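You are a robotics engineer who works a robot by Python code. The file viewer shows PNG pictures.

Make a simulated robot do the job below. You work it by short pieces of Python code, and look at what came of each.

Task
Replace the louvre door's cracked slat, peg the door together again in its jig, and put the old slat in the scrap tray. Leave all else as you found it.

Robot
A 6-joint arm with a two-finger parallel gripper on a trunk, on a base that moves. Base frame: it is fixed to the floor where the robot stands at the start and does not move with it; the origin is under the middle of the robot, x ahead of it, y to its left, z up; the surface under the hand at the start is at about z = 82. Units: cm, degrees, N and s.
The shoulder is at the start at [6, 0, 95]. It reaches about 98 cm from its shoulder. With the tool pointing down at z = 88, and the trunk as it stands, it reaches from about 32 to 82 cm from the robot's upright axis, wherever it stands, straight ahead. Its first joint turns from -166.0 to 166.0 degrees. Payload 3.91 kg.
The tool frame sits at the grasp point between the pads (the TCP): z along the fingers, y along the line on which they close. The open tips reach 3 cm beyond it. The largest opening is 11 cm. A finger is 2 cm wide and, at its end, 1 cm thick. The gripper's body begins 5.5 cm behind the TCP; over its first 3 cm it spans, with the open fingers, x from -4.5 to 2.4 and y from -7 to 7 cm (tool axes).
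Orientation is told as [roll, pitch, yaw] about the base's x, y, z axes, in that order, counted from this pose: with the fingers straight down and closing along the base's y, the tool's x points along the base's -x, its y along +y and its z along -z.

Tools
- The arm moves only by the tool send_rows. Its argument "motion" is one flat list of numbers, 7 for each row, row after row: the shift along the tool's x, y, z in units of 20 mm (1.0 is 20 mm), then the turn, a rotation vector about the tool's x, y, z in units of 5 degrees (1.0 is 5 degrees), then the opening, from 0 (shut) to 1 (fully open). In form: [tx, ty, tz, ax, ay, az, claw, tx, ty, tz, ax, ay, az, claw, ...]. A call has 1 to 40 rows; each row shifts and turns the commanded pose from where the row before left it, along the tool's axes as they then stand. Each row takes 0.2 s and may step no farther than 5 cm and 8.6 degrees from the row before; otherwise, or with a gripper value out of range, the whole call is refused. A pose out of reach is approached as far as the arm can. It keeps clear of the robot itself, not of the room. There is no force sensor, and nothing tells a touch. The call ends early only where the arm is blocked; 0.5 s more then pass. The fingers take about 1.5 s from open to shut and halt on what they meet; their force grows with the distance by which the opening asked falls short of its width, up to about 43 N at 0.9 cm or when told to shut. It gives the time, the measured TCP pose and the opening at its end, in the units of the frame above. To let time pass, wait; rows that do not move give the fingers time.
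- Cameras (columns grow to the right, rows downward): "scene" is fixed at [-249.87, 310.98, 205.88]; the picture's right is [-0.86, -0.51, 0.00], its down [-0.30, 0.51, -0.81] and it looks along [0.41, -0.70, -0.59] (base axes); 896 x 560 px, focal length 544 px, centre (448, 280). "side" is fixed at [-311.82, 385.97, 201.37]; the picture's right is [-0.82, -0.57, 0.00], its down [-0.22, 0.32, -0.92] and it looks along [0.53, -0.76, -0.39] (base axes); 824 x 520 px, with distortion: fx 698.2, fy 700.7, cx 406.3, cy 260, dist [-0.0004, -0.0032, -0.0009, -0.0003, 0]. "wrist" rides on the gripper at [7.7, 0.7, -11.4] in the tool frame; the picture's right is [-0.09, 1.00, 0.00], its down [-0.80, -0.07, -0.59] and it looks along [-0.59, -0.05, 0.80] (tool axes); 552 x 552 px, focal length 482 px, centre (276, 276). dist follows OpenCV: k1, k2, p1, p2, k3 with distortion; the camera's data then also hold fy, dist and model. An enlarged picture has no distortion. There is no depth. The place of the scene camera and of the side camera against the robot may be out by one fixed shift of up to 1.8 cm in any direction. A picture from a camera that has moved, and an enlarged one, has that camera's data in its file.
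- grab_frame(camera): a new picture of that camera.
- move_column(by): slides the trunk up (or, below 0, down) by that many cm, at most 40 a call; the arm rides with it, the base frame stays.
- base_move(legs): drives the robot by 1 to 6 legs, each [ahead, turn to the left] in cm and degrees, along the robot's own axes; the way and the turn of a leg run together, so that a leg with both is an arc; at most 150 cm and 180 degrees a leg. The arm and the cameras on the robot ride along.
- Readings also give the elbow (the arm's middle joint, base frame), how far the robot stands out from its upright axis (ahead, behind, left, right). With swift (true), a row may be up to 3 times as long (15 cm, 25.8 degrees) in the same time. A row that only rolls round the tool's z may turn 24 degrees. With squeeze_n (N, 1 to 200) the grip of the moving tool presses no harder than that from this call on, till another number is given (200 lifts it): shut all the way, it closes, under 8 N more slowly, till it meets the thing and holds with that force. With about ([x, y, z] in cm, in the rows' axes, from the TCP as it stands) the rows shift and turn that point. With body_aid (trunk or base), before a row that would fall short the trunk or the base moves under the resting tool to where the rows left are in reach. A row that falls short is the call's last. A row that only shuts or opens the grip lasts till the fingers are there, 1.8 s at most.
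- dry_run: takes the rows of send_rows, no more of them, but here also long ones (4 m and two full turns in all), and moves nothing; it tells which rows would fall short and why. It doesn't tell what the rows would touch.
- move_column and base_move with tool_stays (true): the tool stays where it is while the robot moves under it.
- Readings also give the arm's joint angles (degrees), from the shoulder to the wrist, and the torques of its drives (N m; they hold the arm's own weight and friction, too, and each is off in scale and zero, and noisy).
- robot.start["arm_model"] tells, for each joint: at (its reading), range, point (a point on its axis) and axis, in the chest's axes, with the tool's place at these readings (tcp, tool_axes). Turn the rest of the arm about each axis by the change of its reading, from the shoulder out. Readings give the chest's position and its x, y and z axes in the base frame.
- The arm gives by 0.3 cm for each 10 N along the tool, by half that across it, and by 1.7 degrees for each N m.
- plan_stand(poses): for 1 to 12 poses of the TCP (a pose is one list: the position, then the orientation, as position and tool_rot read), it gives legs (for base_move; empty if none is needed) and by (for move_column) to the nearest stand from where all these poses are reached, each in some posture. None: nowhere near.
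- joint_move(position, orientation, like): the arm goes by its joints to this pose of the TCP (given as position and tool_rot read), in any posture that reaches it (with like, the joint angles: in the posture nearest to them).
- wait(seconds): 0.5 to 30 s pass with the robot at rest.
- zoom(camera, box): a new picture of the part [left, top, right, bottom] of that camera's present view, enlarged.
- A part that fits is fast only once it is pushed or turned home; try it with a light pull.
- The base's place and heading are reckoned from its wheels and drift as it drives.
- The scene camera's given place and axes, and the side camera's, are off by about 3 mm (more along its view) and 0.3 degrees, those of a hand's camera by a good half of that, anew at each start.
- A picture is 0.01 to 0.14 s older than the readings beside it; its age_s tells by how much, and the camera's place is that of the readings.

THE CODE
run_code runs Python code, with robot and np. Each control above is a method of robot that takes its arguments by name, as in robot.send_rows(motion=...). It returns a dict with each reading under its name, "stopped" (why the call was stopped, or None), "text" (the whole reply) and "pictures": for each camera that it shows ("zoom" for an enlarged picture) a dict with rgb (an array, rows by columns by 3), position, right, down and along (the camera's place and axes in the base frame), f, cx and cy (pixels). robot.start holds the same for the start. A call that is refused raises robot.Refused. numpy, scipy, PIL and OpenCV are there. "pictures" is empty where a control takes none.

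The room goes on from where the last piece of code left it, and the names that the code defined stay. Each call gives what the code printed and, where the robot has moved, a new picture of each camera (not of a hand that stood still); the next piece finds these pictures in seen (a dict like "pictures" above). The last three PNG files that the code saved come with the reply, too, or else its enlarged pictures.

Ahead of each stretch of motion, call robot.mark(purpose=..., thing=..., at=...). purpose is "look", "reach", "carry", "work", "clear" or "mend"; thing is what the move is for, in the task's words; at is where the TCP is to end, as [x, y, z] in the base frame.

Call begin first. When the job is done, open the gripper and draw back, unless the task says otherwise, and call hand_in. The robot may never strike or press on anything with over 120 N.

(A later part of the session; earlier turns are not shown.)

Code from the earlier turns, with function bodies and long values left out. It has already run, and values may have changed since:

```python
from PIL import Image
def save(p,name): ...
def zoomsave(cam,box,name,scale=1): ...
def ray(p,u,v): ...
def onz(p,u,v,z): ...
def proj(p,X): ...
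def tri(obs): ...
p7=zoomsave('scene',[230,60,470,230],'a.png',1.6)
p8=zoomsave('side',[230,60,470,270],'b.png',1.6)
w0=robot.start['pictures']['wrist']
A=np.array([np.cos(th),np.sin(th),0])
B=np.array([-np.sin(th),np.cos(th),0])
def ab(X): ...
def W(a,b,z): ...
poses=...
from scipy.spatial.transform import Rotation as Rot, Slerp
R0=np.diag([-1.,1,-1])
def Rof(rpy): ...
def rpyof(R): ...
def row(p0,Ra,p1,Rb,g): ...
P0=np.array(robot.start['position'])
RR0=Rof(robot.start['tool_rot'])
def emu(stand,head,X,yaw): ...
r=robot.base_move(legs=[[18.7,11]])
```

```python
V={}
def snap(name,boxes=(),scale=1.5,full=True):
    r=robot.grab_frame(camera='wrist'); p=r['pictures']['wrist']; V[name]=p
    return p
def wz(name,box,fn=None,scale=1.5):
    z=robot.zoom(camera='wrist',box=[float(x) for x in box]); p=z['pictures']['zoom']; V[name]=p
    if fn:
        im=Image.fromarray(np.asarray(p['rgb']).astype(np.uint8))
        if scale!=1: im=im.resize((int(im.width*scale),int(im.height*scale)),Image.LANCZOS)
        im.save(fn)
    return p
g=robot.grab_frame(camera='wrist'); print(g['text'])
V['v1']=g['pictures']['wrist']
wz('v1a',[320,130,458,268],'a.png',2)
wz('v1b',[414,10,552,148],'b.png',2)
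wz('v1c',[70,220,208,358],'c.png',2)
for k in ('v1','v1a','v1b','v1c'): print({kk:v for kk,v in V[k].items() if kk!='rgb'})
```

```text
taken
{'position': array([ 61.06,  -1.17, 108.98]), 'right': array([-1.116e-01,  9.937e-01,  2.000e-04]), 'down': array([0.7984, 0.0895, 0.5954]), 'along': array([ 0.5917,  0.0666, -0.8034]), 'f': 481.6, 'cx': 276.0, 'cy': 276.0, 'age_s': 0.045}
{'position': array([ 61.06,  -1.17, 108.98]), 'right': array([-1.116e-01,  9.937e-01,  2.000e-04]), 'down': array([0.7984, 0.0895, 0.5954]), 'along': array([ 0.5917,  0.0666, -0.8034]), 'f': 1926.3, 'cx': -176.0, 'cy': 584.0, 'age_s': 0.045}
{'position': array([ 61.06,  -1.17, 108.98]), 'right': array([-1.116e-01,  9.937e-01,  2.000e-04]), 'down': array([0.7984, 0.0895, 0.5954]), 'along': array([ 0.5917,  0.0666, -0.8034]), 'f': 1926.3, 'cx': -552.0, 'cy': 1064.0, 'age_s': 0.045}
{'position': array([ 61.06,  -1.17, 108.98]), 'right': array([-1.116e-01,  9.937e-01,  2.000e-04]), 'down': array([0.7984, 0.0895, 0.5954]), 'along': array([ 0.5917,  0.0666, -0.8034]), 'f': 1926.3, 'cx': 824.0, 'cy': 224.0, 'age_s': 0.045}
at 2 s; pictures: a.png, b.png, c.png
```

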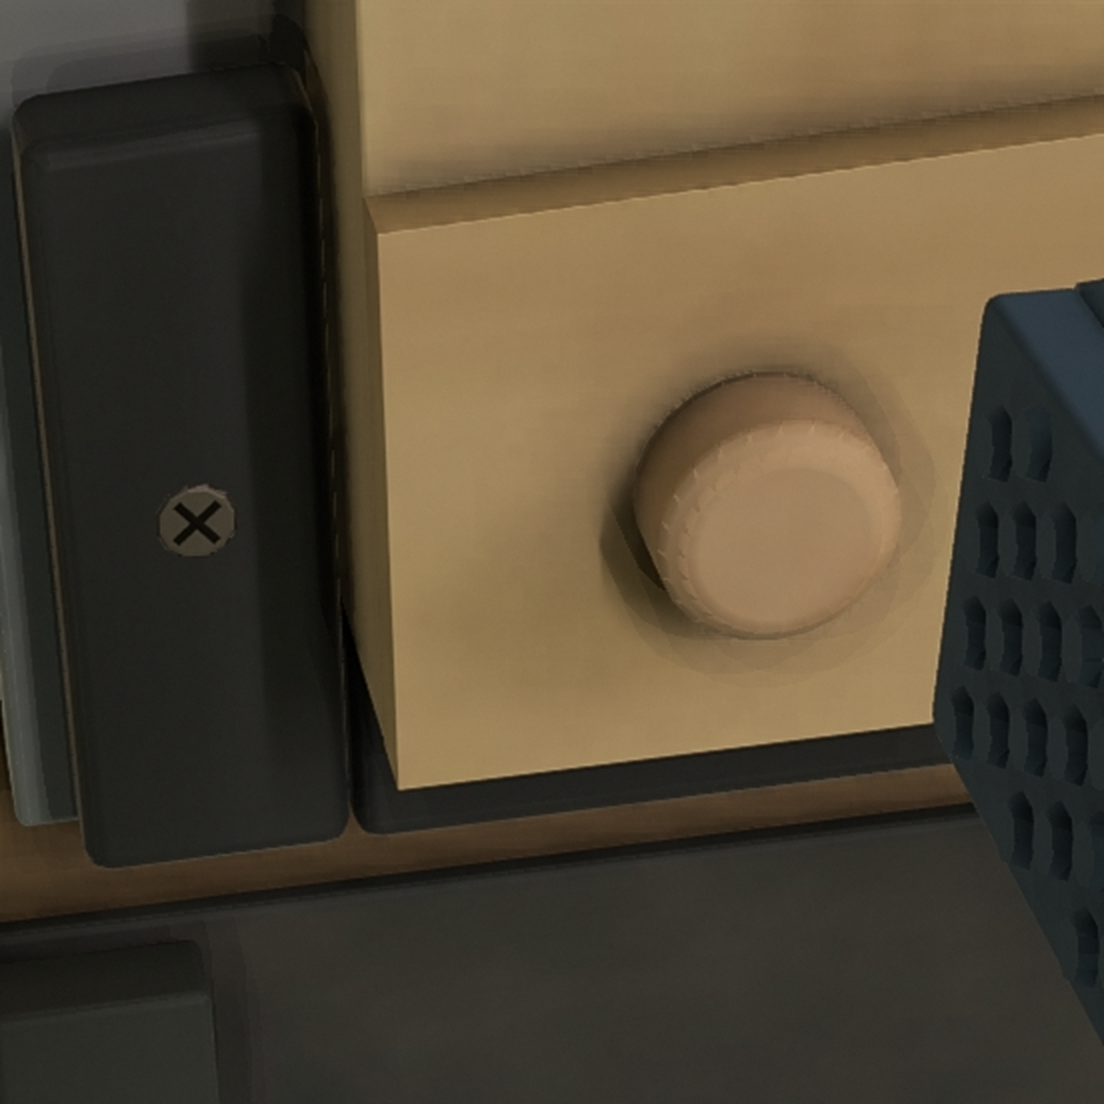

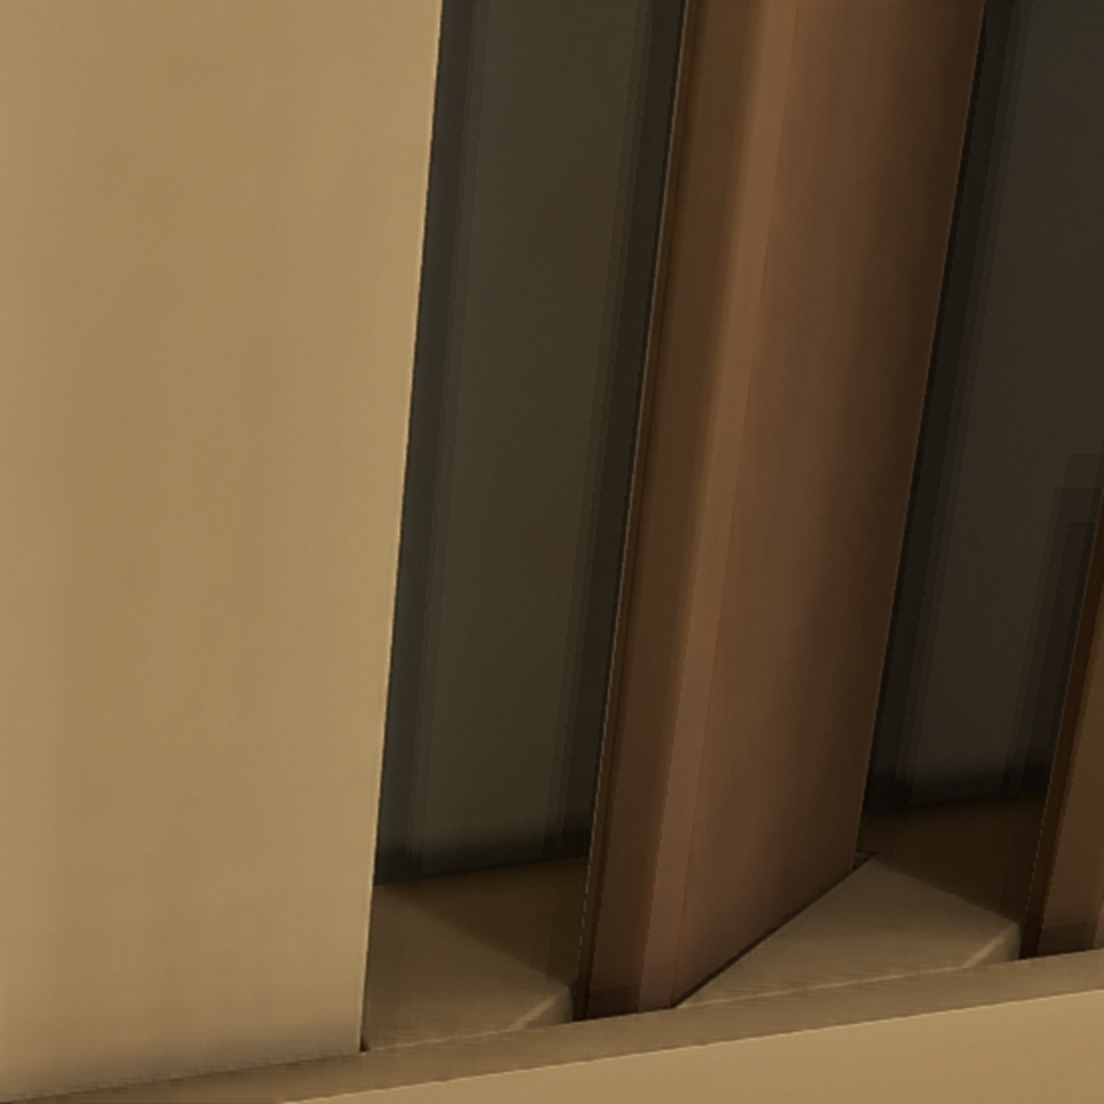

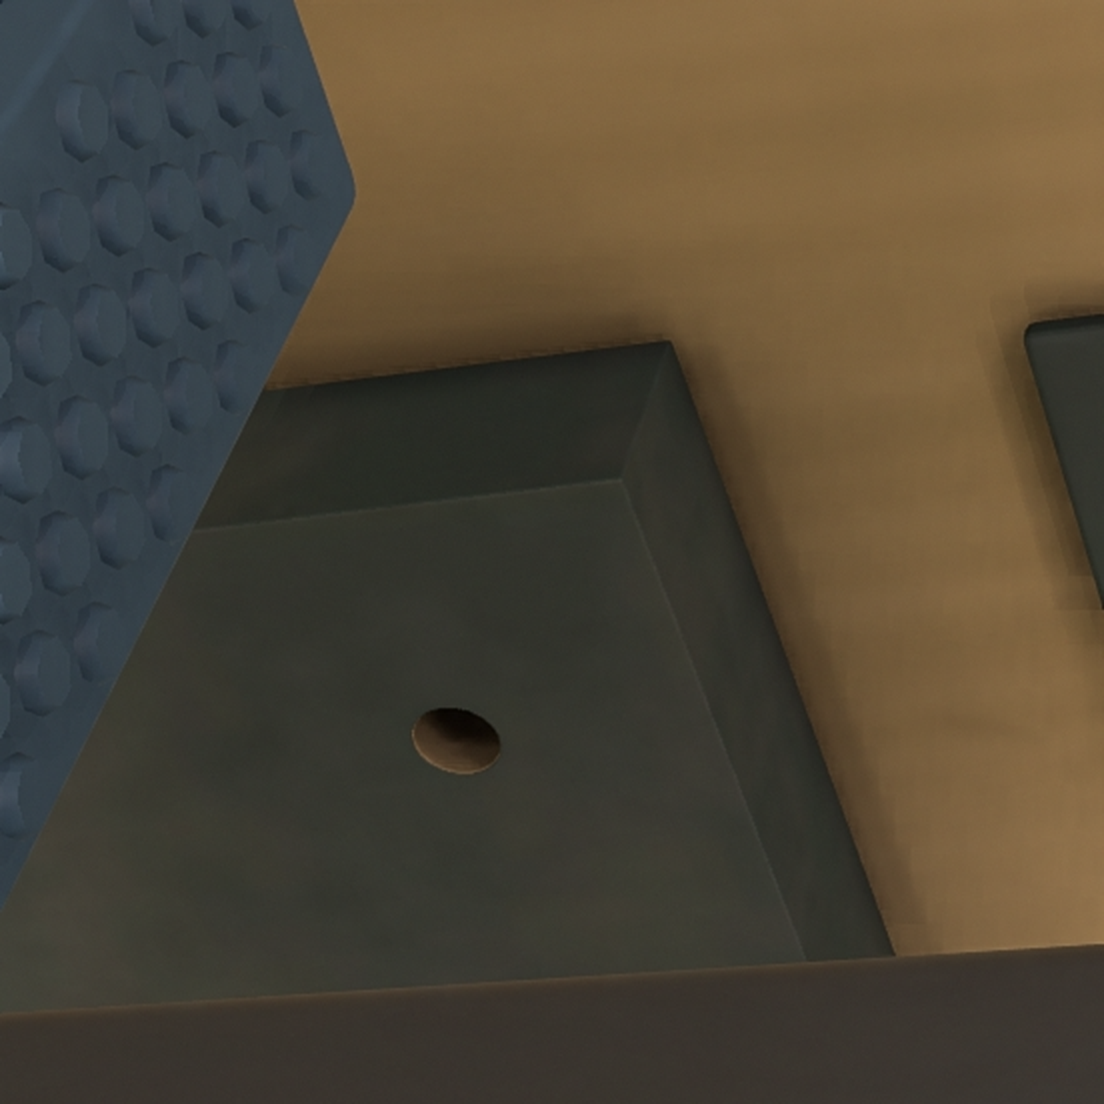

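```python
np.set_printoptions(precision=3,suppress=True,linewidth=150)
p=V['v1a']
for z in (86,86.5,87):
    c1=onz(p,380/2,234/2,z);c2=onz(p,399/2,789/2,z);c3=onz(p,1100/2,135/2,z)
    print(z,ab(c1),ab(c2),np.linalg.norm(c1-c2),np.degrees(np.arctan2(*(c2-c1)[[1,0]])),np.degrees(np.arctan2(*(c3-c1)[[1,0]])),'peg top',ab(onz(p,784/2,545/2,z+0.9)),'low',ab(onz(p,367/2,197/2,z-0.6)))
p=V['v1c']
print('blk',ab(onz(p,670/2,341/2,82)),[ab(onz(p,622/2,480/2,z)) for z in (84,84.2,84.4)],'hole',ab(onz(p,456/2,740/2,84.2)), np.linalg.norm(onz(p,412/2,735/2,84.2)-onz(p,501/2,745/2,84.2)))
print('mat',ab(onz(p,1027/2,328/2,82.1)))
# fingers
Pm=np.array(r['position']);Rm=Rof(r['tool_rot'])
print('cam in tool',Rm.T@(V['v1']['position']-Pm),Rm.T@V['v1']['right'],Rm.T@V['v1']['down'],Rm.T@V['v1']['along'])
def ontool(p,u,v,P,R,axis,val):
    o,d=ray(p,u,v);o=R.T@(o-P);d=R.T@d
    return o+d*(val-o[axis])/d[axis]
print(ontool(V['v1a'],985/2,298/2,Pm,Rm,1,5.49),ontool(V['v1a'],933/2,720/2,Pm,Rm,1,5.49),ontool(V['v1c'],356/2,195/2,Pm,Rm,1,-5.49),ontool(V['v1'],98,195.5,Pm,Rm,1,-5.49))
```

```text
86 [ 68.972 -13.825  86.   ] [ 73.067 -13.848  86.   ] 4.095142285000975 14.687843807864416 104.79374361790082 peg top [ 71.056 -11.481  86.9  ] low [ 68.976 -13.817  85.4  ]
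86.5 [ 68.748 -13.893  86.5  ] [ 72.754 -13.915  86.5  ] 4.006039972446561 14.687843807864423 104.79374361790107 peg top [ 70.775 -11.604  87.4  ] low [ 68.758 -13.883  85.9  ]
87 [ 68.524 -13.961  87.   ] [ 72.441 -13.982  87.   ] 3.9169376598921457 14.68784380786442 104.79374361790096 peg top [ 70.495 -11.728  87.9  ] low [ 68.539 -13.949  86.4  ]
blk [ 76.075 -28.004  82.   ] [array([ 76.057, -27.98 ,  84.   ]), array([ 75.918, -27.892,  84.2  ]), array([ 75.779, -27.804,  84.4  ])] hole [ 78.373 -30.13   84.2  ] 0.7426680321042612
mat [ 76.334 -24.927  82.1  ]
cam in tool [  7.419   0.703 -11.34 ] [-0.089  0.996 -0.   ] [-0.8   -0.071 -0.595] [-0.593 -0.053  0.803]
[0.555 5.49  3.183] [-1.39   5.49   3.172] [-0.862 -5.49   2.319] [ 0.958 -5.49   2.337]
at 2 s; pictures: none, as the robot has not moved
```

```python
th=np.radians(14.75); A=np.array([np.cos(th),np.sin(th),0]); B=np.array([-np.sin(th),np.cos(th),0]); Z=np.array([0,0,1.])
YAW=14.75
class S: pass
S.P=np.array(r['position'],float); S.R=Rof([0,0,r['tool_rot'][2]]); S.g=1.0; S.last=r; S.log=[]
def build(wps,v=20,acc=40,blend=2.0):
    # wps: list of dict(P,R,g,v,blend); returns sampled poses every 0.2 s
    P=[S.P.copy()];R=[S.R.copy()];G=[S.g];Vs=[];Bl=[0]
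    for w in wps:
        P.append(np.array(w.get('P',P[-1]),float));R.append(w.get('R',R[-1]));G.append(w.get('g',G[-1]));Vs.append(w.get('v',v));Bl.append(w.get('blend',blend))
    n=len(P)-1
    L=[max(np.linalg.norm(P[i+1]-P[i]),np.degrees(Rot.from_matrix(R[i].T@R[i+1]).magnitude())*0.58,1e-4) for i in range(n)]
    cs=np.r_[0,np.cumsum(L)]
    ss=np.linspace(0,cs[-1],max(int(cs[-1]/0.02),50))
    Pa=np.array(P)
    lin=lambda s: np.stack([np.interp(s,cs,Pa[:,k]) for k in range(3)],-1)
    X=lin(ss)
    for i in range(1,n):
        b=min(Bl[i],L[i-1]*0.95 if i==1 else L[i-1]/2,L[i]*0.95 if i==n-1 else L[i]/2)
        if b<=1e-3: continue
        m=(ss>cs[i]-b)&(ss<cs[i]+b);t=((ss[m]-cs[i]+b)/(2*b))[:,None]
        X[m]=(1-t)**2*lin(cs[i]-b)+2*t*(1-t)*P[i]+t**2*lin(cs[i]+b)
    seg=np.clip(np.searchsorted(cs,ss,side='right')-1,0,n-1)
    vv=np.array(Vs,float)[seg];vv[0]=min(vv[0],1.0);vv[-1]=min(vv[-1],1.0);ds=ss[1]-ss[0]
    for i in range(1,len(ss)): vv[i]=min(vv[i],np.sqrt(vv[i-1]**2+2*acc*ds))
    for i in range(len(ss)-2,-1,-1): vv[i]=min(vv[i],np.sqrt(vv[i+1]**2+2*acc*ds))
    tt=np.r_[0,np.cumsum(ds/((vv[1:]+vv[:-1])/2))]
    N=max(1,int(np.ceil(tt[-1]/0.2)))
    sk=np.interp(np.linspace(0,tt[-1],N+1)[1:],tt,ss); sk[-1]=cs[-1]
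    sl=Slerp(cs,Rot.from_matrix(np.array(R)))
    return [(np.array([np.interp(s_,ss,X[:,k]) for k in range(3)]),sl(min(s_,cs[-1])).as_matrix(),float(np.interp(s_,cs,G))) for s_ in sk]
def torows(poses):
    out=[];p,Rr=S.P,S.R
    for q,Rq,g in poses:
        out+= [float(x) for x in row(p,Rr,q,Rq,min(1,max(0,g)))];p,Rr=q,Rq
    return out
def report(r):
    Pm=np.array(r['position']);Rm=Rof(r['tool_rot'])
    print('t',r['t'],'cmd',ab(S.P),'meas',ab(Pm),'d',ab(Pm-S.P),'rot',r['tool_rot'],'w',r['width'],'stop',r['stopped'],'chest z',r['chest position'][2],'tq',r['joint torques'])
def send(poses,**kw):
    for i in range(0,len(poses),40):
        ch=poses[i:i+40]
        r=robot.send_rows(motion=torows(ch),**kw)
        S.P,S.R,S.g=ch[-1][0].copy(),ch[-1][1].copy(),ch[-1][2];S.last=r;S.log.append((S.P.copy(),S.R.copy(),r['position'],r['tool_rot'],r['joint angles'],r['joint torques'],r['width'],r['chest position']))
        report(r)
        if r['stopped']:
            print(r['text']); raise RuntimeError('stopped')
    return r
def go(wps,v=20,acc=40,blend=2.0,**kw): return send(build(wps,v,acc,blend),**kw)
def grip(g,n=1,**kw): return send([(S.P.copy(),S.R.copy(),g)]*n,**kw)
def dry(wps,**kw):
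    ps=build(wps,**kw); print(len(ps),'rows',robot.dry_run(motion=torows(ps[:40]))['text'])
def mark(purpose,thing,P): robot.mark(purpose=purpose,thing=thing,at=[round(float(x),2) for x in P])
RP=Rof([0,0,YAW])
pegFR=onz(V['v1a'],784/2,545/2,87.4); print(pegFR,ab(pegFR))
T=pegFR.copy();T[2]=92.5
mark('reach','far right peg',[T[0],T[1],89.6])
r=go([dict(P=T+[0,0,1.8],R=RP,g=0.35),dict(P=T)],v=12)
print(r['text']); print(r['pictures'].keys())
```

```text
[71.367  7.109 87.4  ] [ 70.825 -11.295  87.4  ]
t 3.9 cmd [ 70.825 -11.295  92.5  ] meas [ 70.96  -11.268  92.38 ] d [ 0.134  0.028 -0.12 ] rot [-0.1, -0.1, 14.5] w 3.91 stop None chest z 94.98 tq [1.54, -13.18, 0.04, -5.53, 0.33, 0.03, -0.02]
t: 3.9
position: [71.49, 7.17, 92.38]
tool_rot: [-0.1, -0.1, 14.5]
width: 3.91
joint angles: [5.7, 16.7, 0.0, 110.5, -0.1, 52.7, -8.7]
joint torques: [1.54, -13.18, 0.04, -5.53, 0.33, 0.03, -0.02]
elbow: [39.89, 3.8, 132.32]
joints allow a turn about the tool's z of: [180.0, -160.0]
trunk travel left (down, up): [-37.5, 23.5]
robot x, y, heading: [18.79, 1.1, 11.5]
stands out: [57.5, 26.0, 26.3, 26.3]
chest position: [19.02, 1.39, 94.98]
chest axes: [[0.9799, 0.1994, -0.0002], [-0.1994, 0.9799, 0.0], [0.0002, 0.0001, 1.0]]
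dict_keys([])
at 4 s; pictures: scene, wrist, side
```

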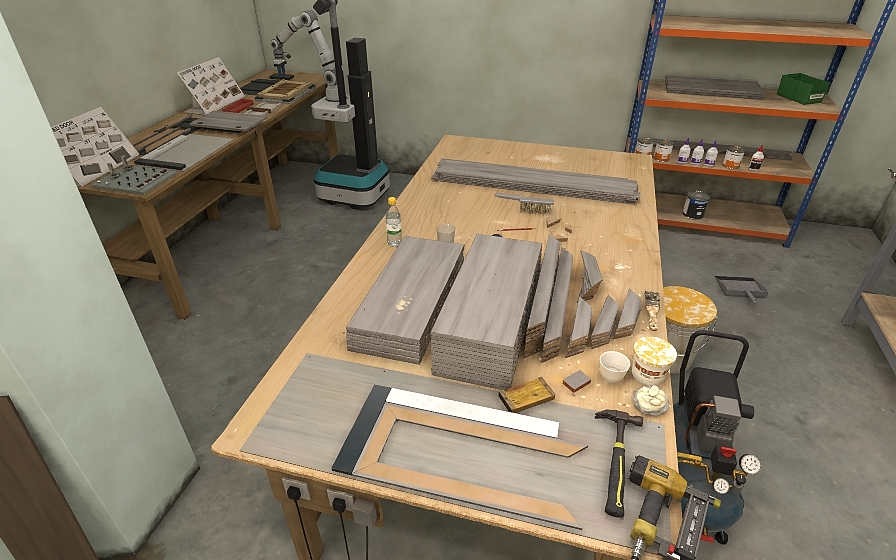

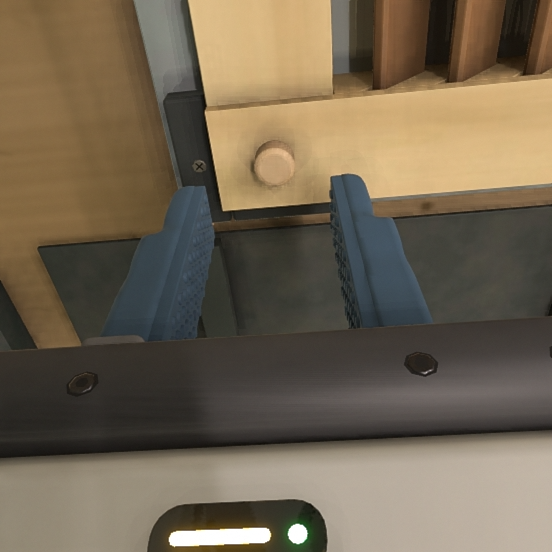

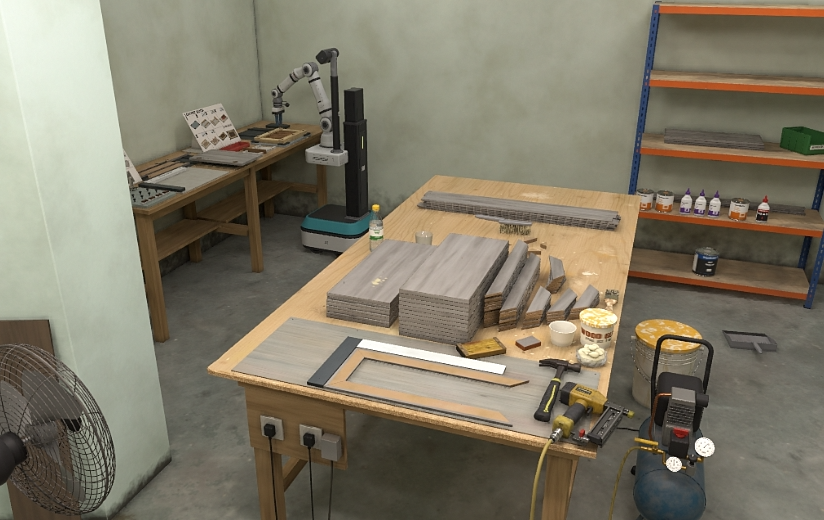

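```python
V['v2']=seen['wrist']
g=robot.grab_frame(camera='wrist'); print(g.keys())
wz('v2a',[180,90,364,274],'a.png',2.4)
wz('v2b',[228,116,320,208],'b.png',2)
Pm=np.array(r['position']);Rm=Rof(r['tool_rot'])
for k in ('v2','v2a'):
    print(V[k]['position'],'cam in tool',Rm.T@(V[k]['position']-Pm),Rm.T@V[k]['right'],Rm.T@V[k]['down'],Rm.T@V[k]['along'])
```

```text
dict_keys(['stopped', 'text', 'taken', 'pictures'])
[ 63.99   5.94 103.64] cam in tool [  7.549   0.667 -11.274] [-0.089  0.996 -0.001] [-0.8   -0.072 -0.595] [-0.593 -0.052  0.803]
[ 63.99   5.94 103.64] cam in tool [  7.549   0.667 -11.274] [-0.089  0.996 -0.001] [-0.8   -0.072 -0.595] [-0.593 -0.052  0.803]
at 4 s; pictures: a.png, b.png
```

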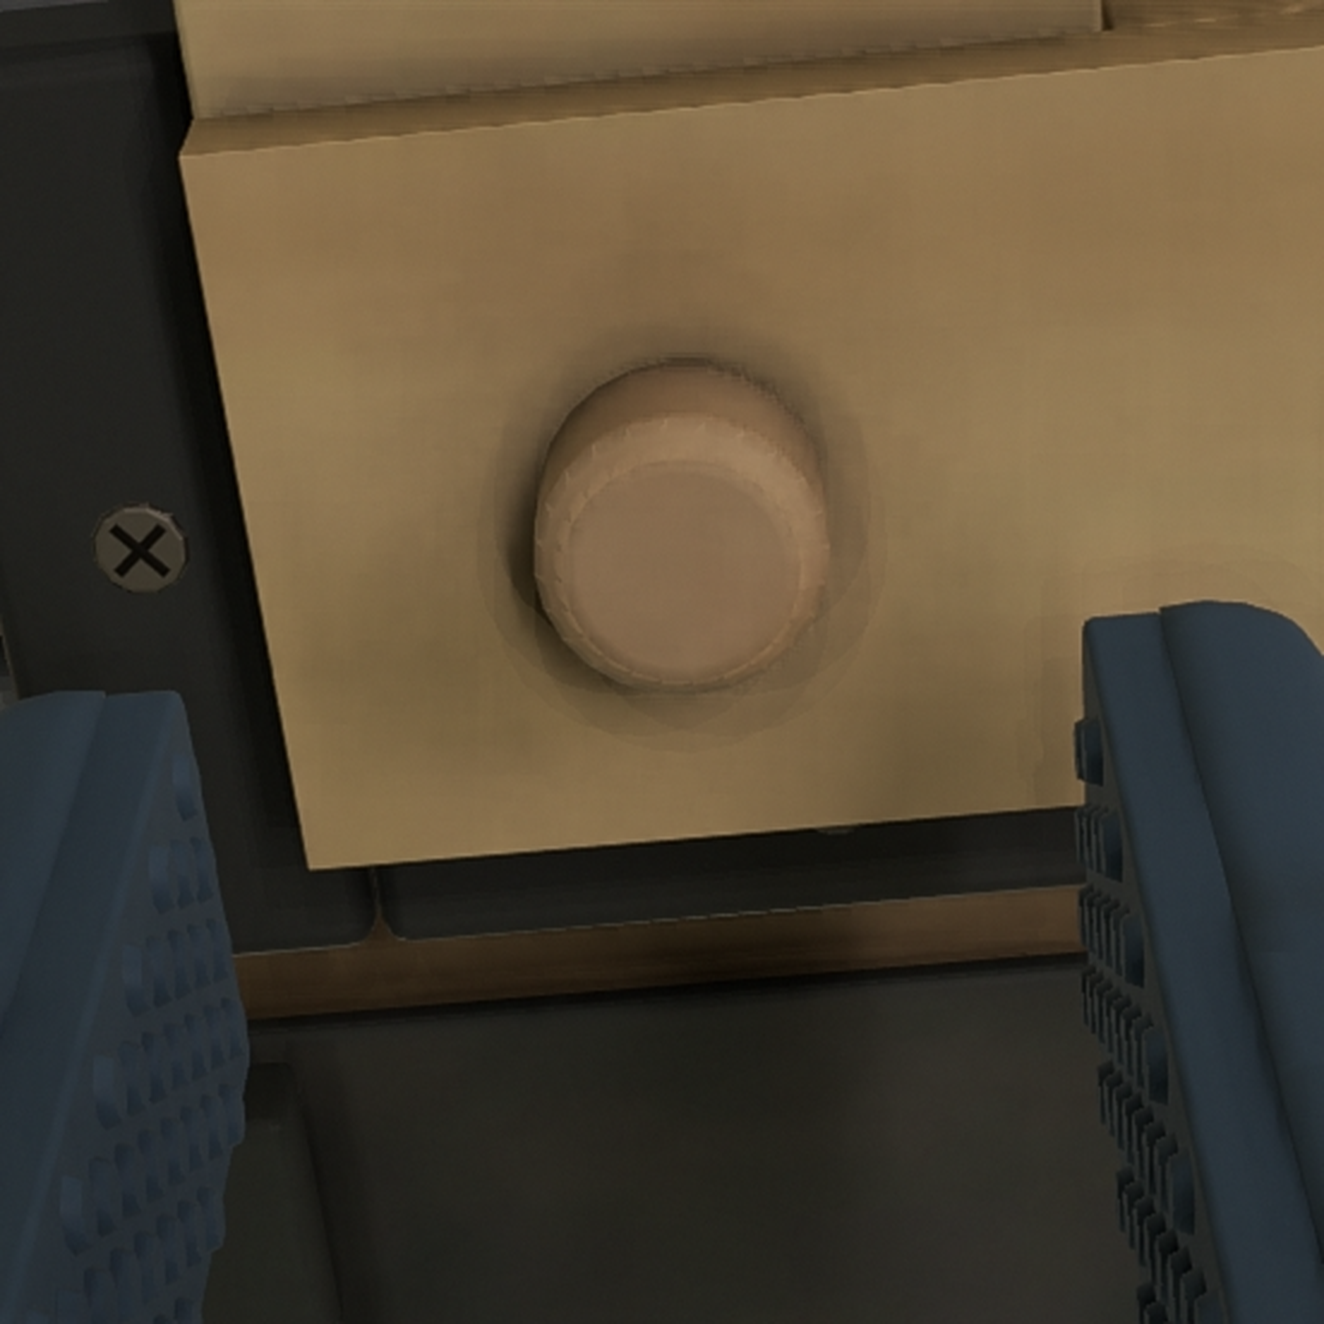

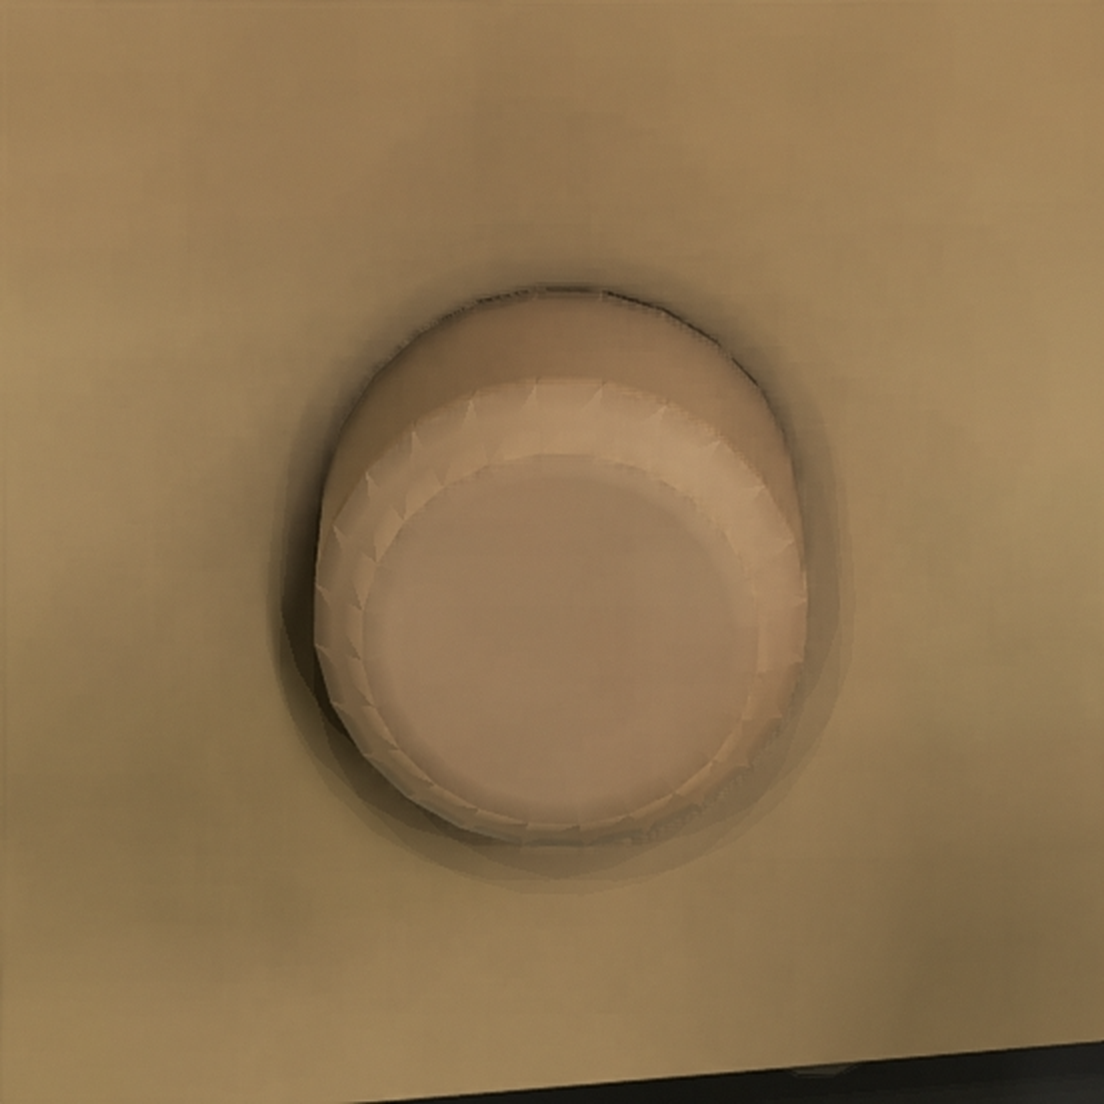

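```python
a1=V['v1a'];a2=V['v2a'];k=2.4
for n,(u1,v1,u2,v2) in dict(c1=(380,234,181,156),c2=(399,789,309,869),low=(367,197,194,120),screw=(197,521,140,549),peg=(783,548,682,571)).items():
    X,res=tri([(a1,u1/2,v1/2),(a2,u2/k,v2/k)]);print(n,ab(X),res)
X,res=tri([(V['v1b'],362/2,1051/2),(a2,1105/k,30/k)]);print('railcorner',ab(X),res)
X,res=tri([(V['v1c'],1027/2,328/2),(V['v2'],38.5,246.5)]);print('mat',ab(X),res)
for z in (86.3,86.5,86.7):
    c1=onz(a2,181/k,156/k,z);c2=onz(a2,309/k,869/k,z);print(z,ab(c1),ab(c2),np.linalg.norm(c1-c2))
# fingers
w=3.91/2
print(ontool(a2,1086/k,620/k,Pm,Rm,2,3),ontool(a2,180/k,692/k,Pm,Rm,2,3),ontool(a2,249/k,1050/k,Pm,Rm,2,3))
b2=V['v2b']
for z in (87.2,87.4,87.6): print(z,ab(onz(b2,560/2,637/2,z)),np.linalg.norm(onz(b2,314/2,610/2,z-.15)-onz(b2,807/2,600/2,z-.15)))
print('base near',ab(onz(b2,570/2,288/2,86.5)), 'chamfer near',ab(onz(b2,567/2,376/2,87.2)))
```

```text
c1 [ 68.683 -13.581  86.606] [array([ 1.9, -6.1]), array([-1.7,  6.5])]
c2 [ 72.696 -13.589  86.538] [array([ 0.7, -6. ]), array([-0.8,  6. ])]
low [ 68.676 -13.579  86.059] [array([ 1.8, -5.7]), array([-1.6,  6. ])]
screw [ 71.637 -14.631  84.376] [array([ 1.1, -5.6]), array([-1.1,  5.5])]
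peg [ 70.686 -11.308  87.511] [array([ 1.9, -7.2]), array([-1.9,  7.4])]
railcorner [68.645 -9.029 86.095] [array([ 2.8, -5.5]), array([-2.7,  5.8])]
mat [ 76.387 -24.59   82.01 ] [array([ 0.1, -5.6]), array([-0.1,  1.8])]
86.3 [ 68.704 -13.601  86.3  ] [ 72.734 -13.605  86.3  ] 4.030790070101397
86.5 [ 68.642 -13.566  86.5  ] [ 72.627 -13.57   86.5  ] 3.9842988351521265
86.7 [ 68.581 -13.531  86.7  ] [ 72.519 -13.534  86.7  ] 3.937807600202856
[0.813 1.842 3.   ] [ 0.828 -2.227  3.   ] [-1.069 -2.228  3.   ]
87.2 [ 70.723 -11.291  87.2  ] 1.509095127425848
87.4 [ 70.634 -11.282  87.4  ] 1.4909022988854466
87.6 [ 70.544 -11.273  87.6  ] 1.472709470345054
base near [ 69.902 -11.184  86.5  ] chamfer near [ 69.902 -11.192  87.2  ]
at 4 s; pictures: none, as the robot has not moved
```

```python
Rct=np.array([Rm.T@V['v2'][k_] for k_ in ('right','down','along')])
Rm1=Rof([0,0,11.5]);Rct1=np.array([Rm1.T@V['v1'][k_] for k_ in ('right','down','along')])
Rm0=Rof([0,0,0]);Rct0=np.array([Rm0.T@w0[k_] for k_ in ('right','down','along')])
print(np.round(Rct,4));print(np.round(Rct1,4));print(np.round(Rct0,4))
U,_,Vt=np.linalg.svd(Rct+Rct1+Rct0);RCT=U@Vt
def toolcam(p,C=(0,0,0)):
    return dict(position=np.array(C,float),right=RCT[0],down=RCT[1],along=RCT[2],f=p['f'],cx=p['cx'],cy=p['cy'])
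d=(10.98-3.91)/2
X,res=tri([(toolcam(a1,(0,-d,0)),986/2,299/2),(toolcam(a2),1086/k,621/k)]);print('R near',X,res)
X,res=tri([(toolcam(V['v1c'],(0,d,0)),356/2,195/2),(toolcam(a2),249/k,1052/k)]);print('L far',X,res)
X,res=tri([(toolcam(V['v1'],(0,d,0)),98,195.5),(toolcam(a2),180/k,692/k)]);print('L near',X,res)
X,res=tri([(toolcam(a1,(0,-d,0)),1075/2,289/2),(toolcam(a2),1160/k,612/k)]);print('R seam',X,res)
wz('v2c',[160,160,252,252],'a.png',2);wz('v2d',[300,150,392,242],'b.png',2)
im=Image.fromarray(np.asarray(V['v1']['rgb'])[170:262,50:142].astype(np.uint8)).resize((1104,1104),Image.BICUBIC);im.save('c.png')
```

```text
[[-0.089  0.996 -0.001]
 [-0.8   -0.072 -0.596]
 [-0.593 -0.052  0.803]]
[[-0.089  0.996 -0.   ]
 [-0.8   -0.071 -0.595]
 [-0.593 -0.053  0.803]]
[[-0.087  0.996  0.   ]
 [-0.801 -0.07  -0.595]
 [-0.593 -0.052  0.804]]
R near [-6.72   1.164 14.234] [array([-0. , -0.7]), array([0. , 0.5])]
L far [-8.581 -2.886 14.18 ] [array([-0.1, -1.2]), array([0.1, 0.9])]
L near [-6.694 -2.887 14.198] [array([-0. , -0.3]), array([0.1, 1. ])]
R seam [-6.676  1.484 14.167] [array([-0. , -0.8]), array([0. , 0.6])]
at 4 s; pictures: a.png, b.png, c.png
```

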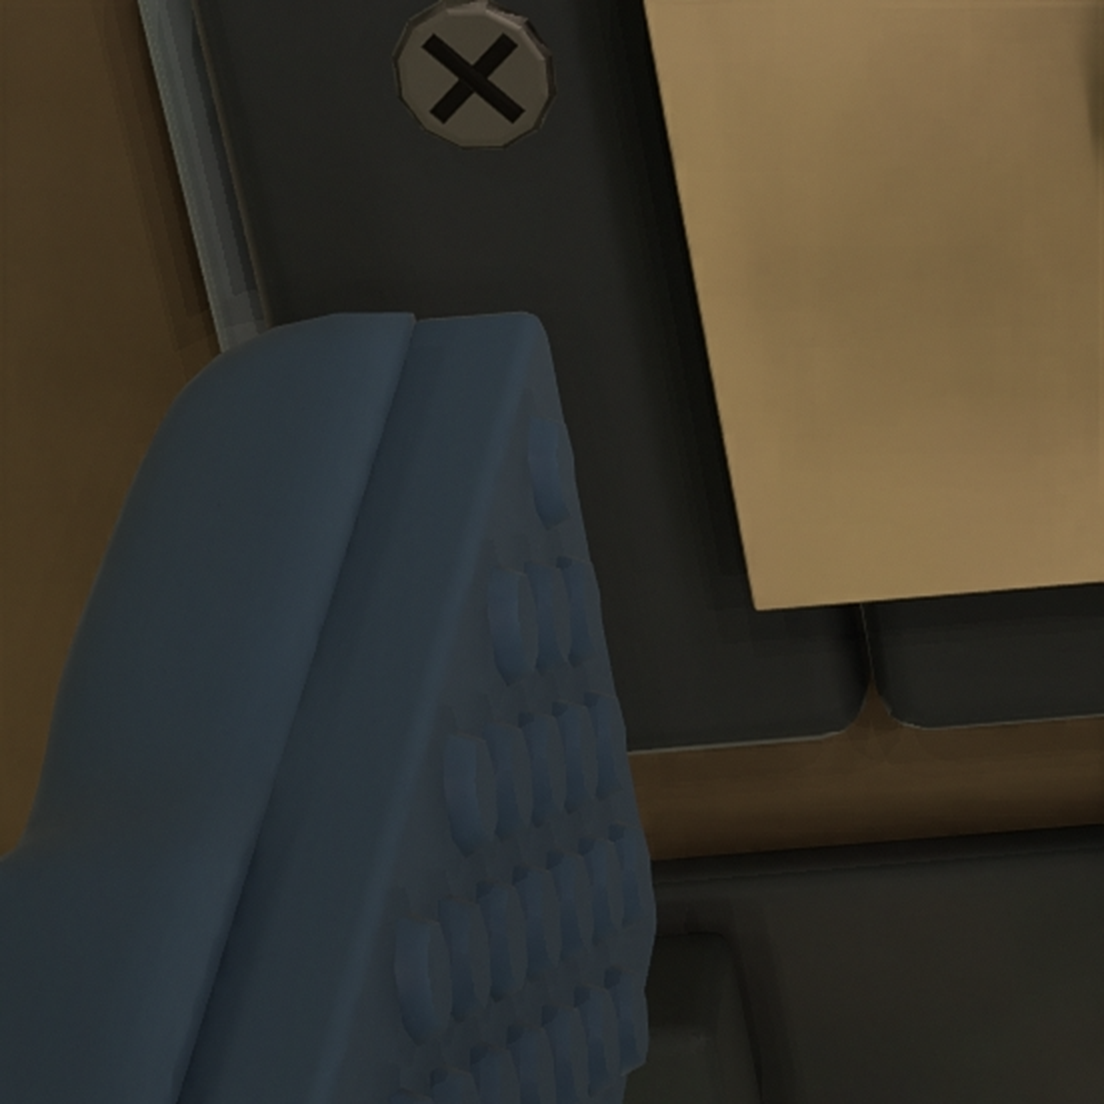

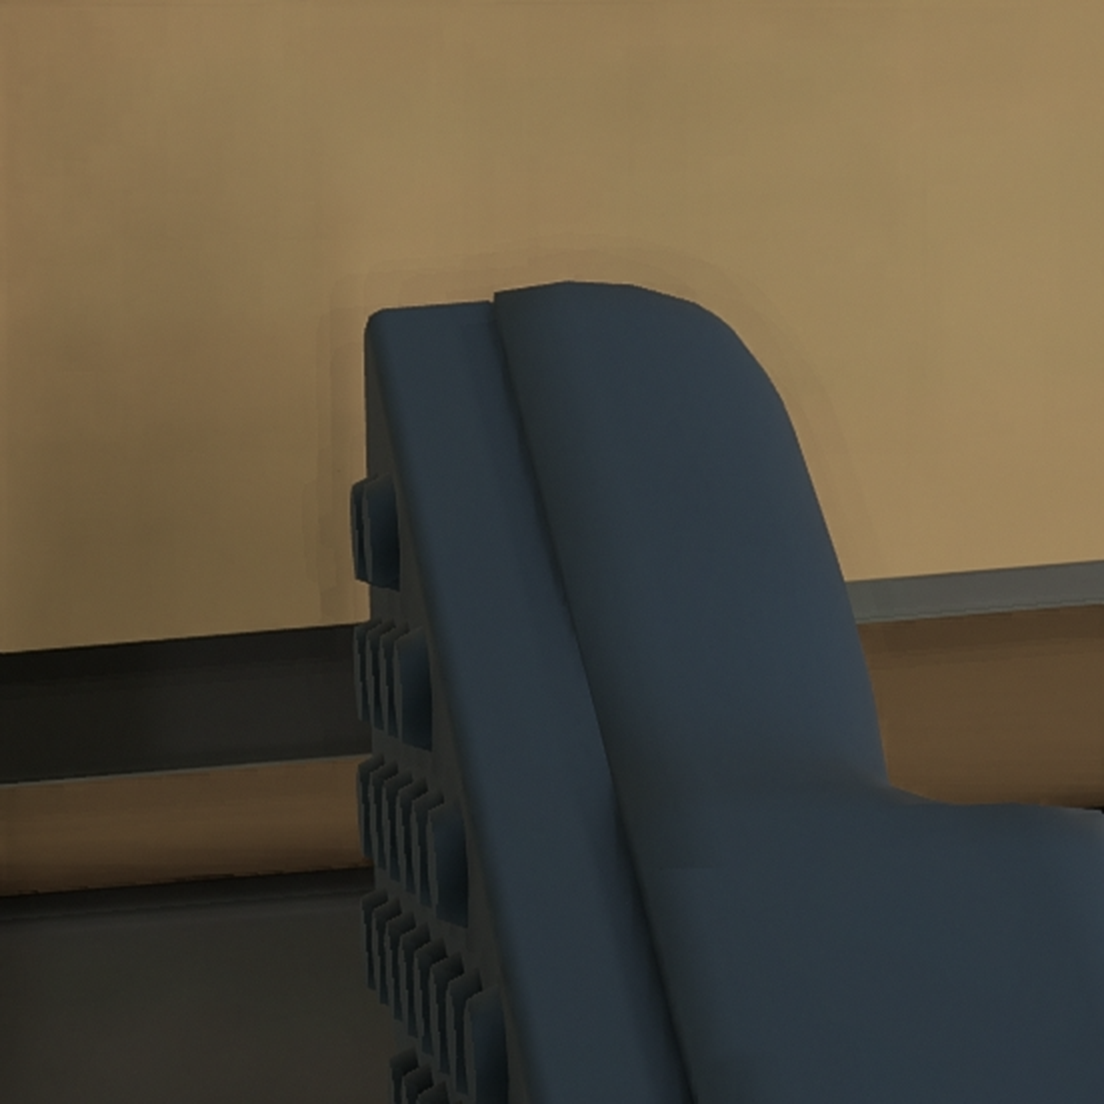

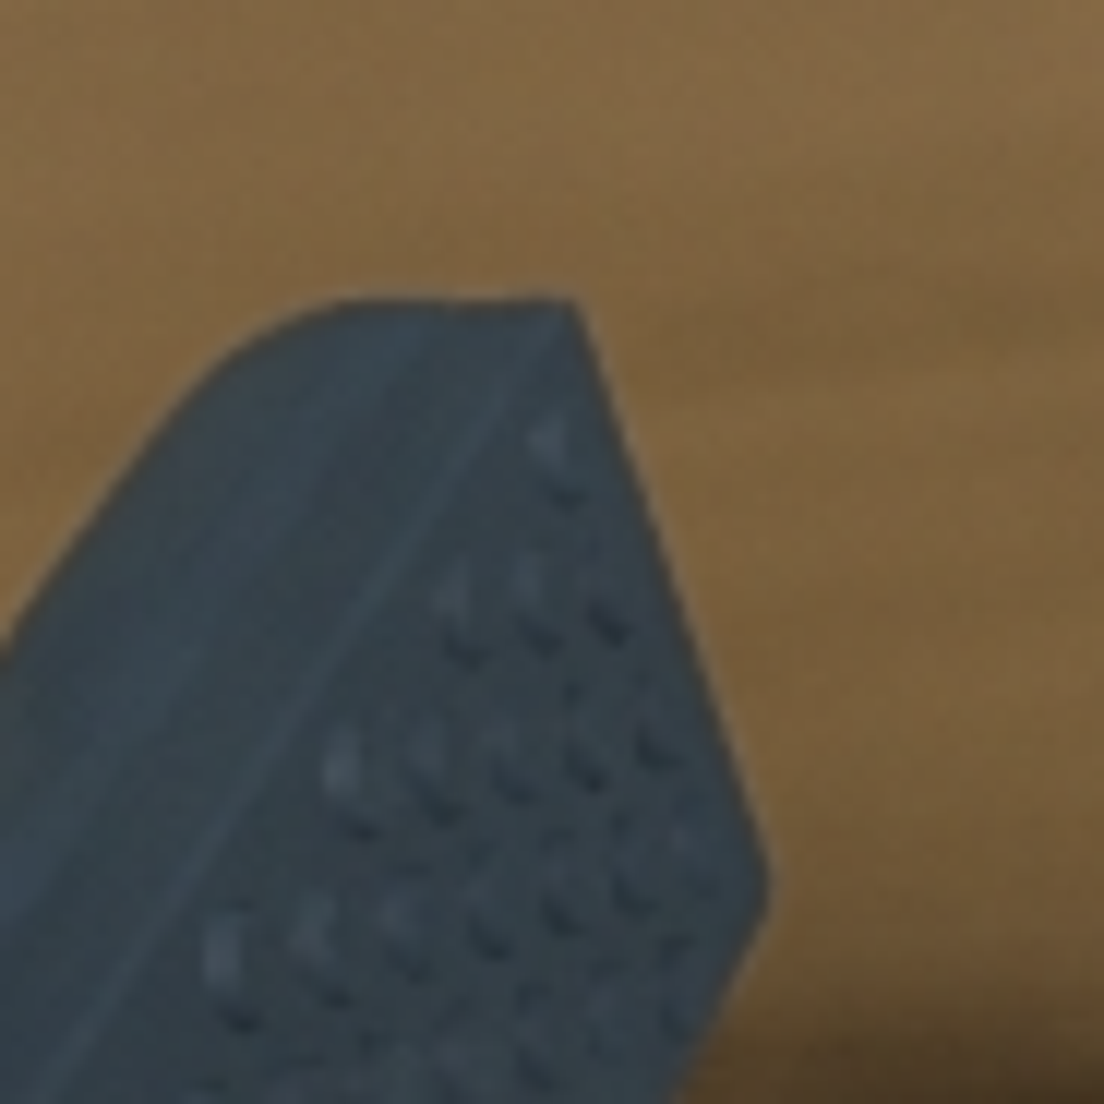

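```python
CT=np.array([7.64,0.86,-11.25])
def ccam(p,P=None,R=None):
    P=S.P if P is None else P; R=S.R if R is None else R
    return dict(position=P+R@CT,right=R@RCT[0],down=R@RCT[1],along=R@RCT[2],f=p['f'],cx=p['cx'],cy=p['cy'],rgb=p['rgb'])
_build=build
def build(wps,v=20,acc=40,blend=2.0):
    # the opening is switched in one step at the start of the segment that asks for it
    ps=_build([dict(w,g=float(i+1)) for i,w in enumerate(wps)],v,acc,blend) if False else None
    g0=S.g; S.g=0.0
    try: ps=_build([dict(w,g=float(i+1)) for i,w in enumerate(wps)],v,acc,blend)
    finally: S.g=g0
    gs=[];g=g0
    for w in wps: g=w.get('g',g);gs.append(g)
    return [(p_,R_,gs[min(len(gs)-1,max(0,int(np.ceil(t-1e-9))-1))]) for p_,R_,t in ps]
C={}
C['v2a']=ccam(a2);C['v2b']=ccam(b2);POSE={'v2':(S.P.copy(),S.R.copy())}
for z in (86.45,86.55,86.65):
    c1=onz(C['v2a'],181/k,156/k,z);c2=onz(C['v2a'],309/k,869/k,z);print(z,ab(c1),ab(c2),np.linalg.norm(c1-c2))
ZS=86.54
pg=onz(C['v2b'],560/2,637/2,ZS+0.9);print(ab(pg),ab(onz(C['v2b'],570/2,288/2,ZS)))
G=pg.copy();G[2]=ZS+3.09
PEG={'FR':G.copy()}
mark('reach','far right peg',G)
go([dict(P=G+[0,0,1.4],g=0.25),dict(P=G)],v=5,blend=0.7)
wz('v3',[200,130,352,282],'a.png',1.6);C['v3']=ccam(V['v3'])
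```

```text
86.45 [ 68.458 -13.437  86.45 ] [ 72.471 -13.419  86.45 ] 4.013642661838618
86.55 [ 68.427 -13.419  86.55 ] [ 72.418 -13.402  86.55 ] 3.990442415238393
86.65 [ 68.397 -13.402  86.65 ] [ 72.364 -13.384  86.65 ] 3.967242168638167
[ 70.419 -11.121  87.44 ] [ 69.682 -11.025  86.54 ]
t 5.1 cmd [ 70.419 -11.121  89.63 ] meas [ 70.683 -11.102  89.56 ] d [ 0.264  0.019 -0.07 ] rot [-0.1, -0.2, 14.5] w 2.83 stop None chest z 94.97 tq [1.49, -13.01, -0.26, -5.35, 0.27, 0.01, -0.03]
at 5 s; pictures: scene, wrist, side, a.png
```

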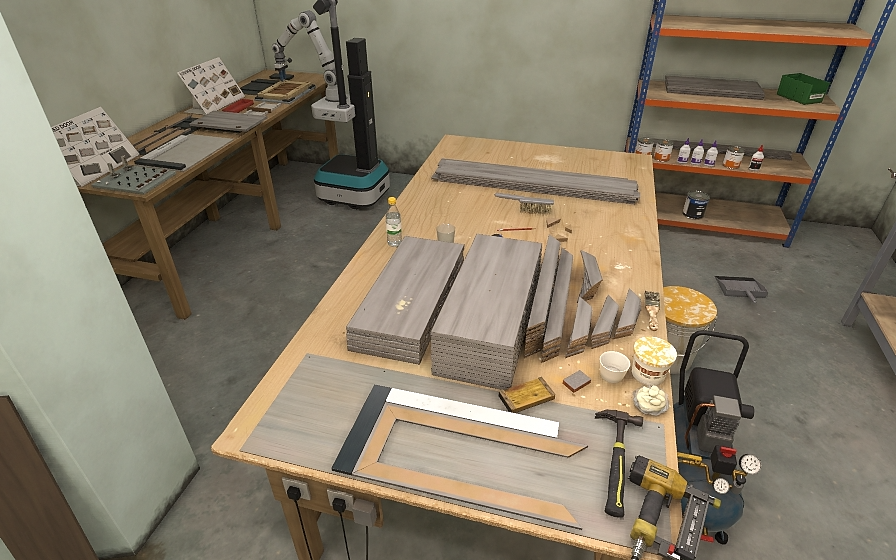

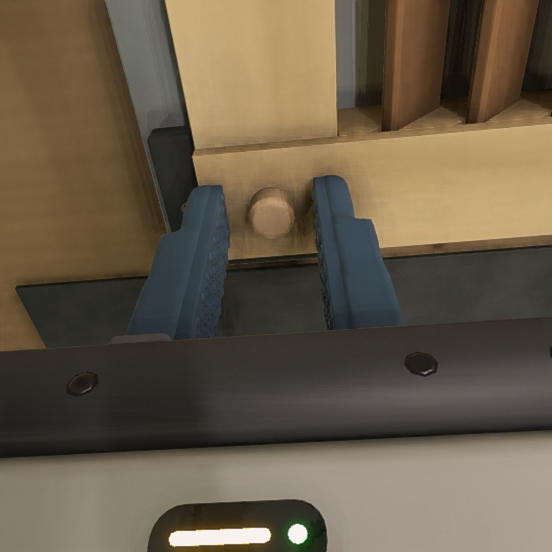

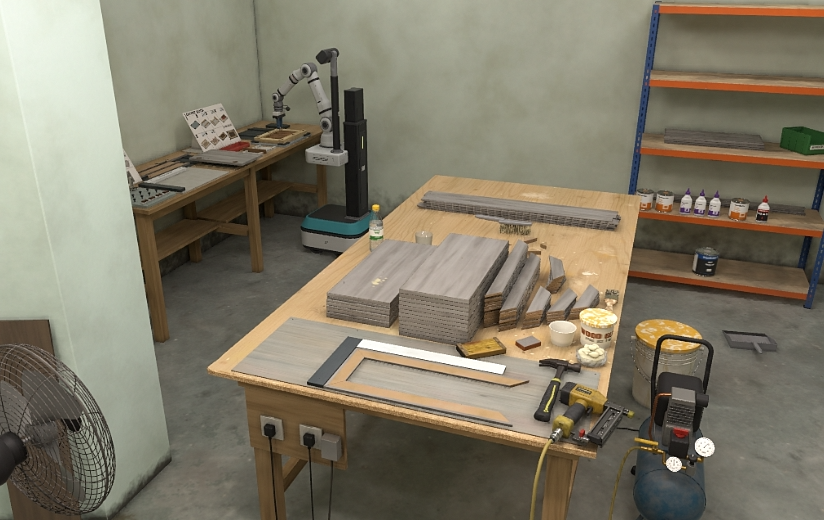

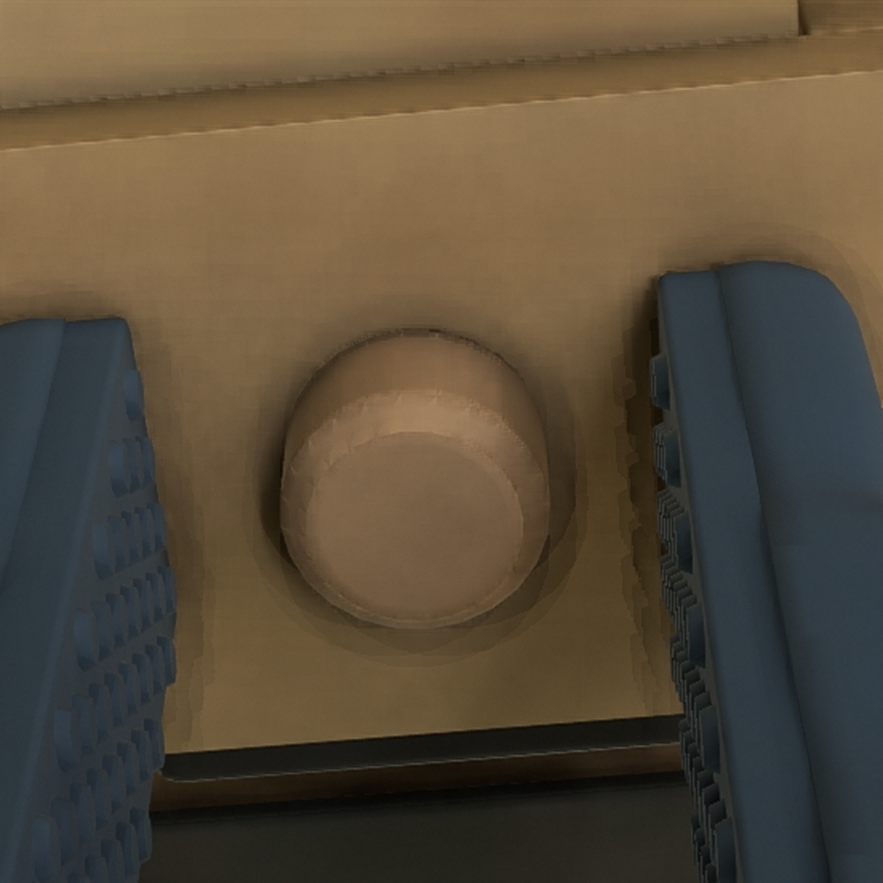

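```python
c=C['v3'];q=1.6
print('peg top',ab(onz(c,414/q,529/q,ZS+0.9)-S.P),'base near',ab(onz(c,424/q,329/q,ZS)-S.P),'dia',np.linalg.norm(onz(c,281/q,505/q,ZS+.72)-onz(c,550/q,495/q,ZS+.72)))
print('edges',ab(onz(c,440/q,110/q,ZS)),ab(onz(c,420/q,733/q,ZS)))
V['v3full']=seen['wrist']
mark('work','far right peg',G+[0,0,5])
grip(0.0)
wz('v4',[200,130,352,282],'a.png',1.3)
go([dict(P=G+[0,0,0.8])],v=1.5)
wz('v5',[200,130,352,282],'b.png',1.3)
zoomsave('scene',[235,62,325,118],'c.png',1.2)
```

```text
peg top [ 0.082  0.026 -2.19 ] base near [-0.677  0.148 -3.09 ] dia 1.4935293879496279
edges [ 68.477 -10.77   86.54 ] [ 72.464 -11.25   86.54 ]
t 5.9 cmd [ 70.419 -11.121  89.63 ] meas [ 70.712 -11.109  89.51 ] d [ 0.293  0.011 -0.12 ] rot [-0.1, -0.1, 14.5] w 1.35 stop None chest z 94.97 tq [1.34, -13.15, -0.08, -5.2, 0.18, 0.03, 0.0]
t 6.9 cmd [ 70.419 -11.121  90.43 ] meas [ 70.58  -11.137  90.25 ] d [ 0.161 -0.016 -0.18 ] rot [0.0, -0.3, 14.5] w 1.35 stop None chest z 94.97 tq [1.84, -14.91, -0.1, -6.12, -0.07, 0.31, 0.03]
at 7 s; pictures: scene, wrist, side, a.png, b.png, c.png
```

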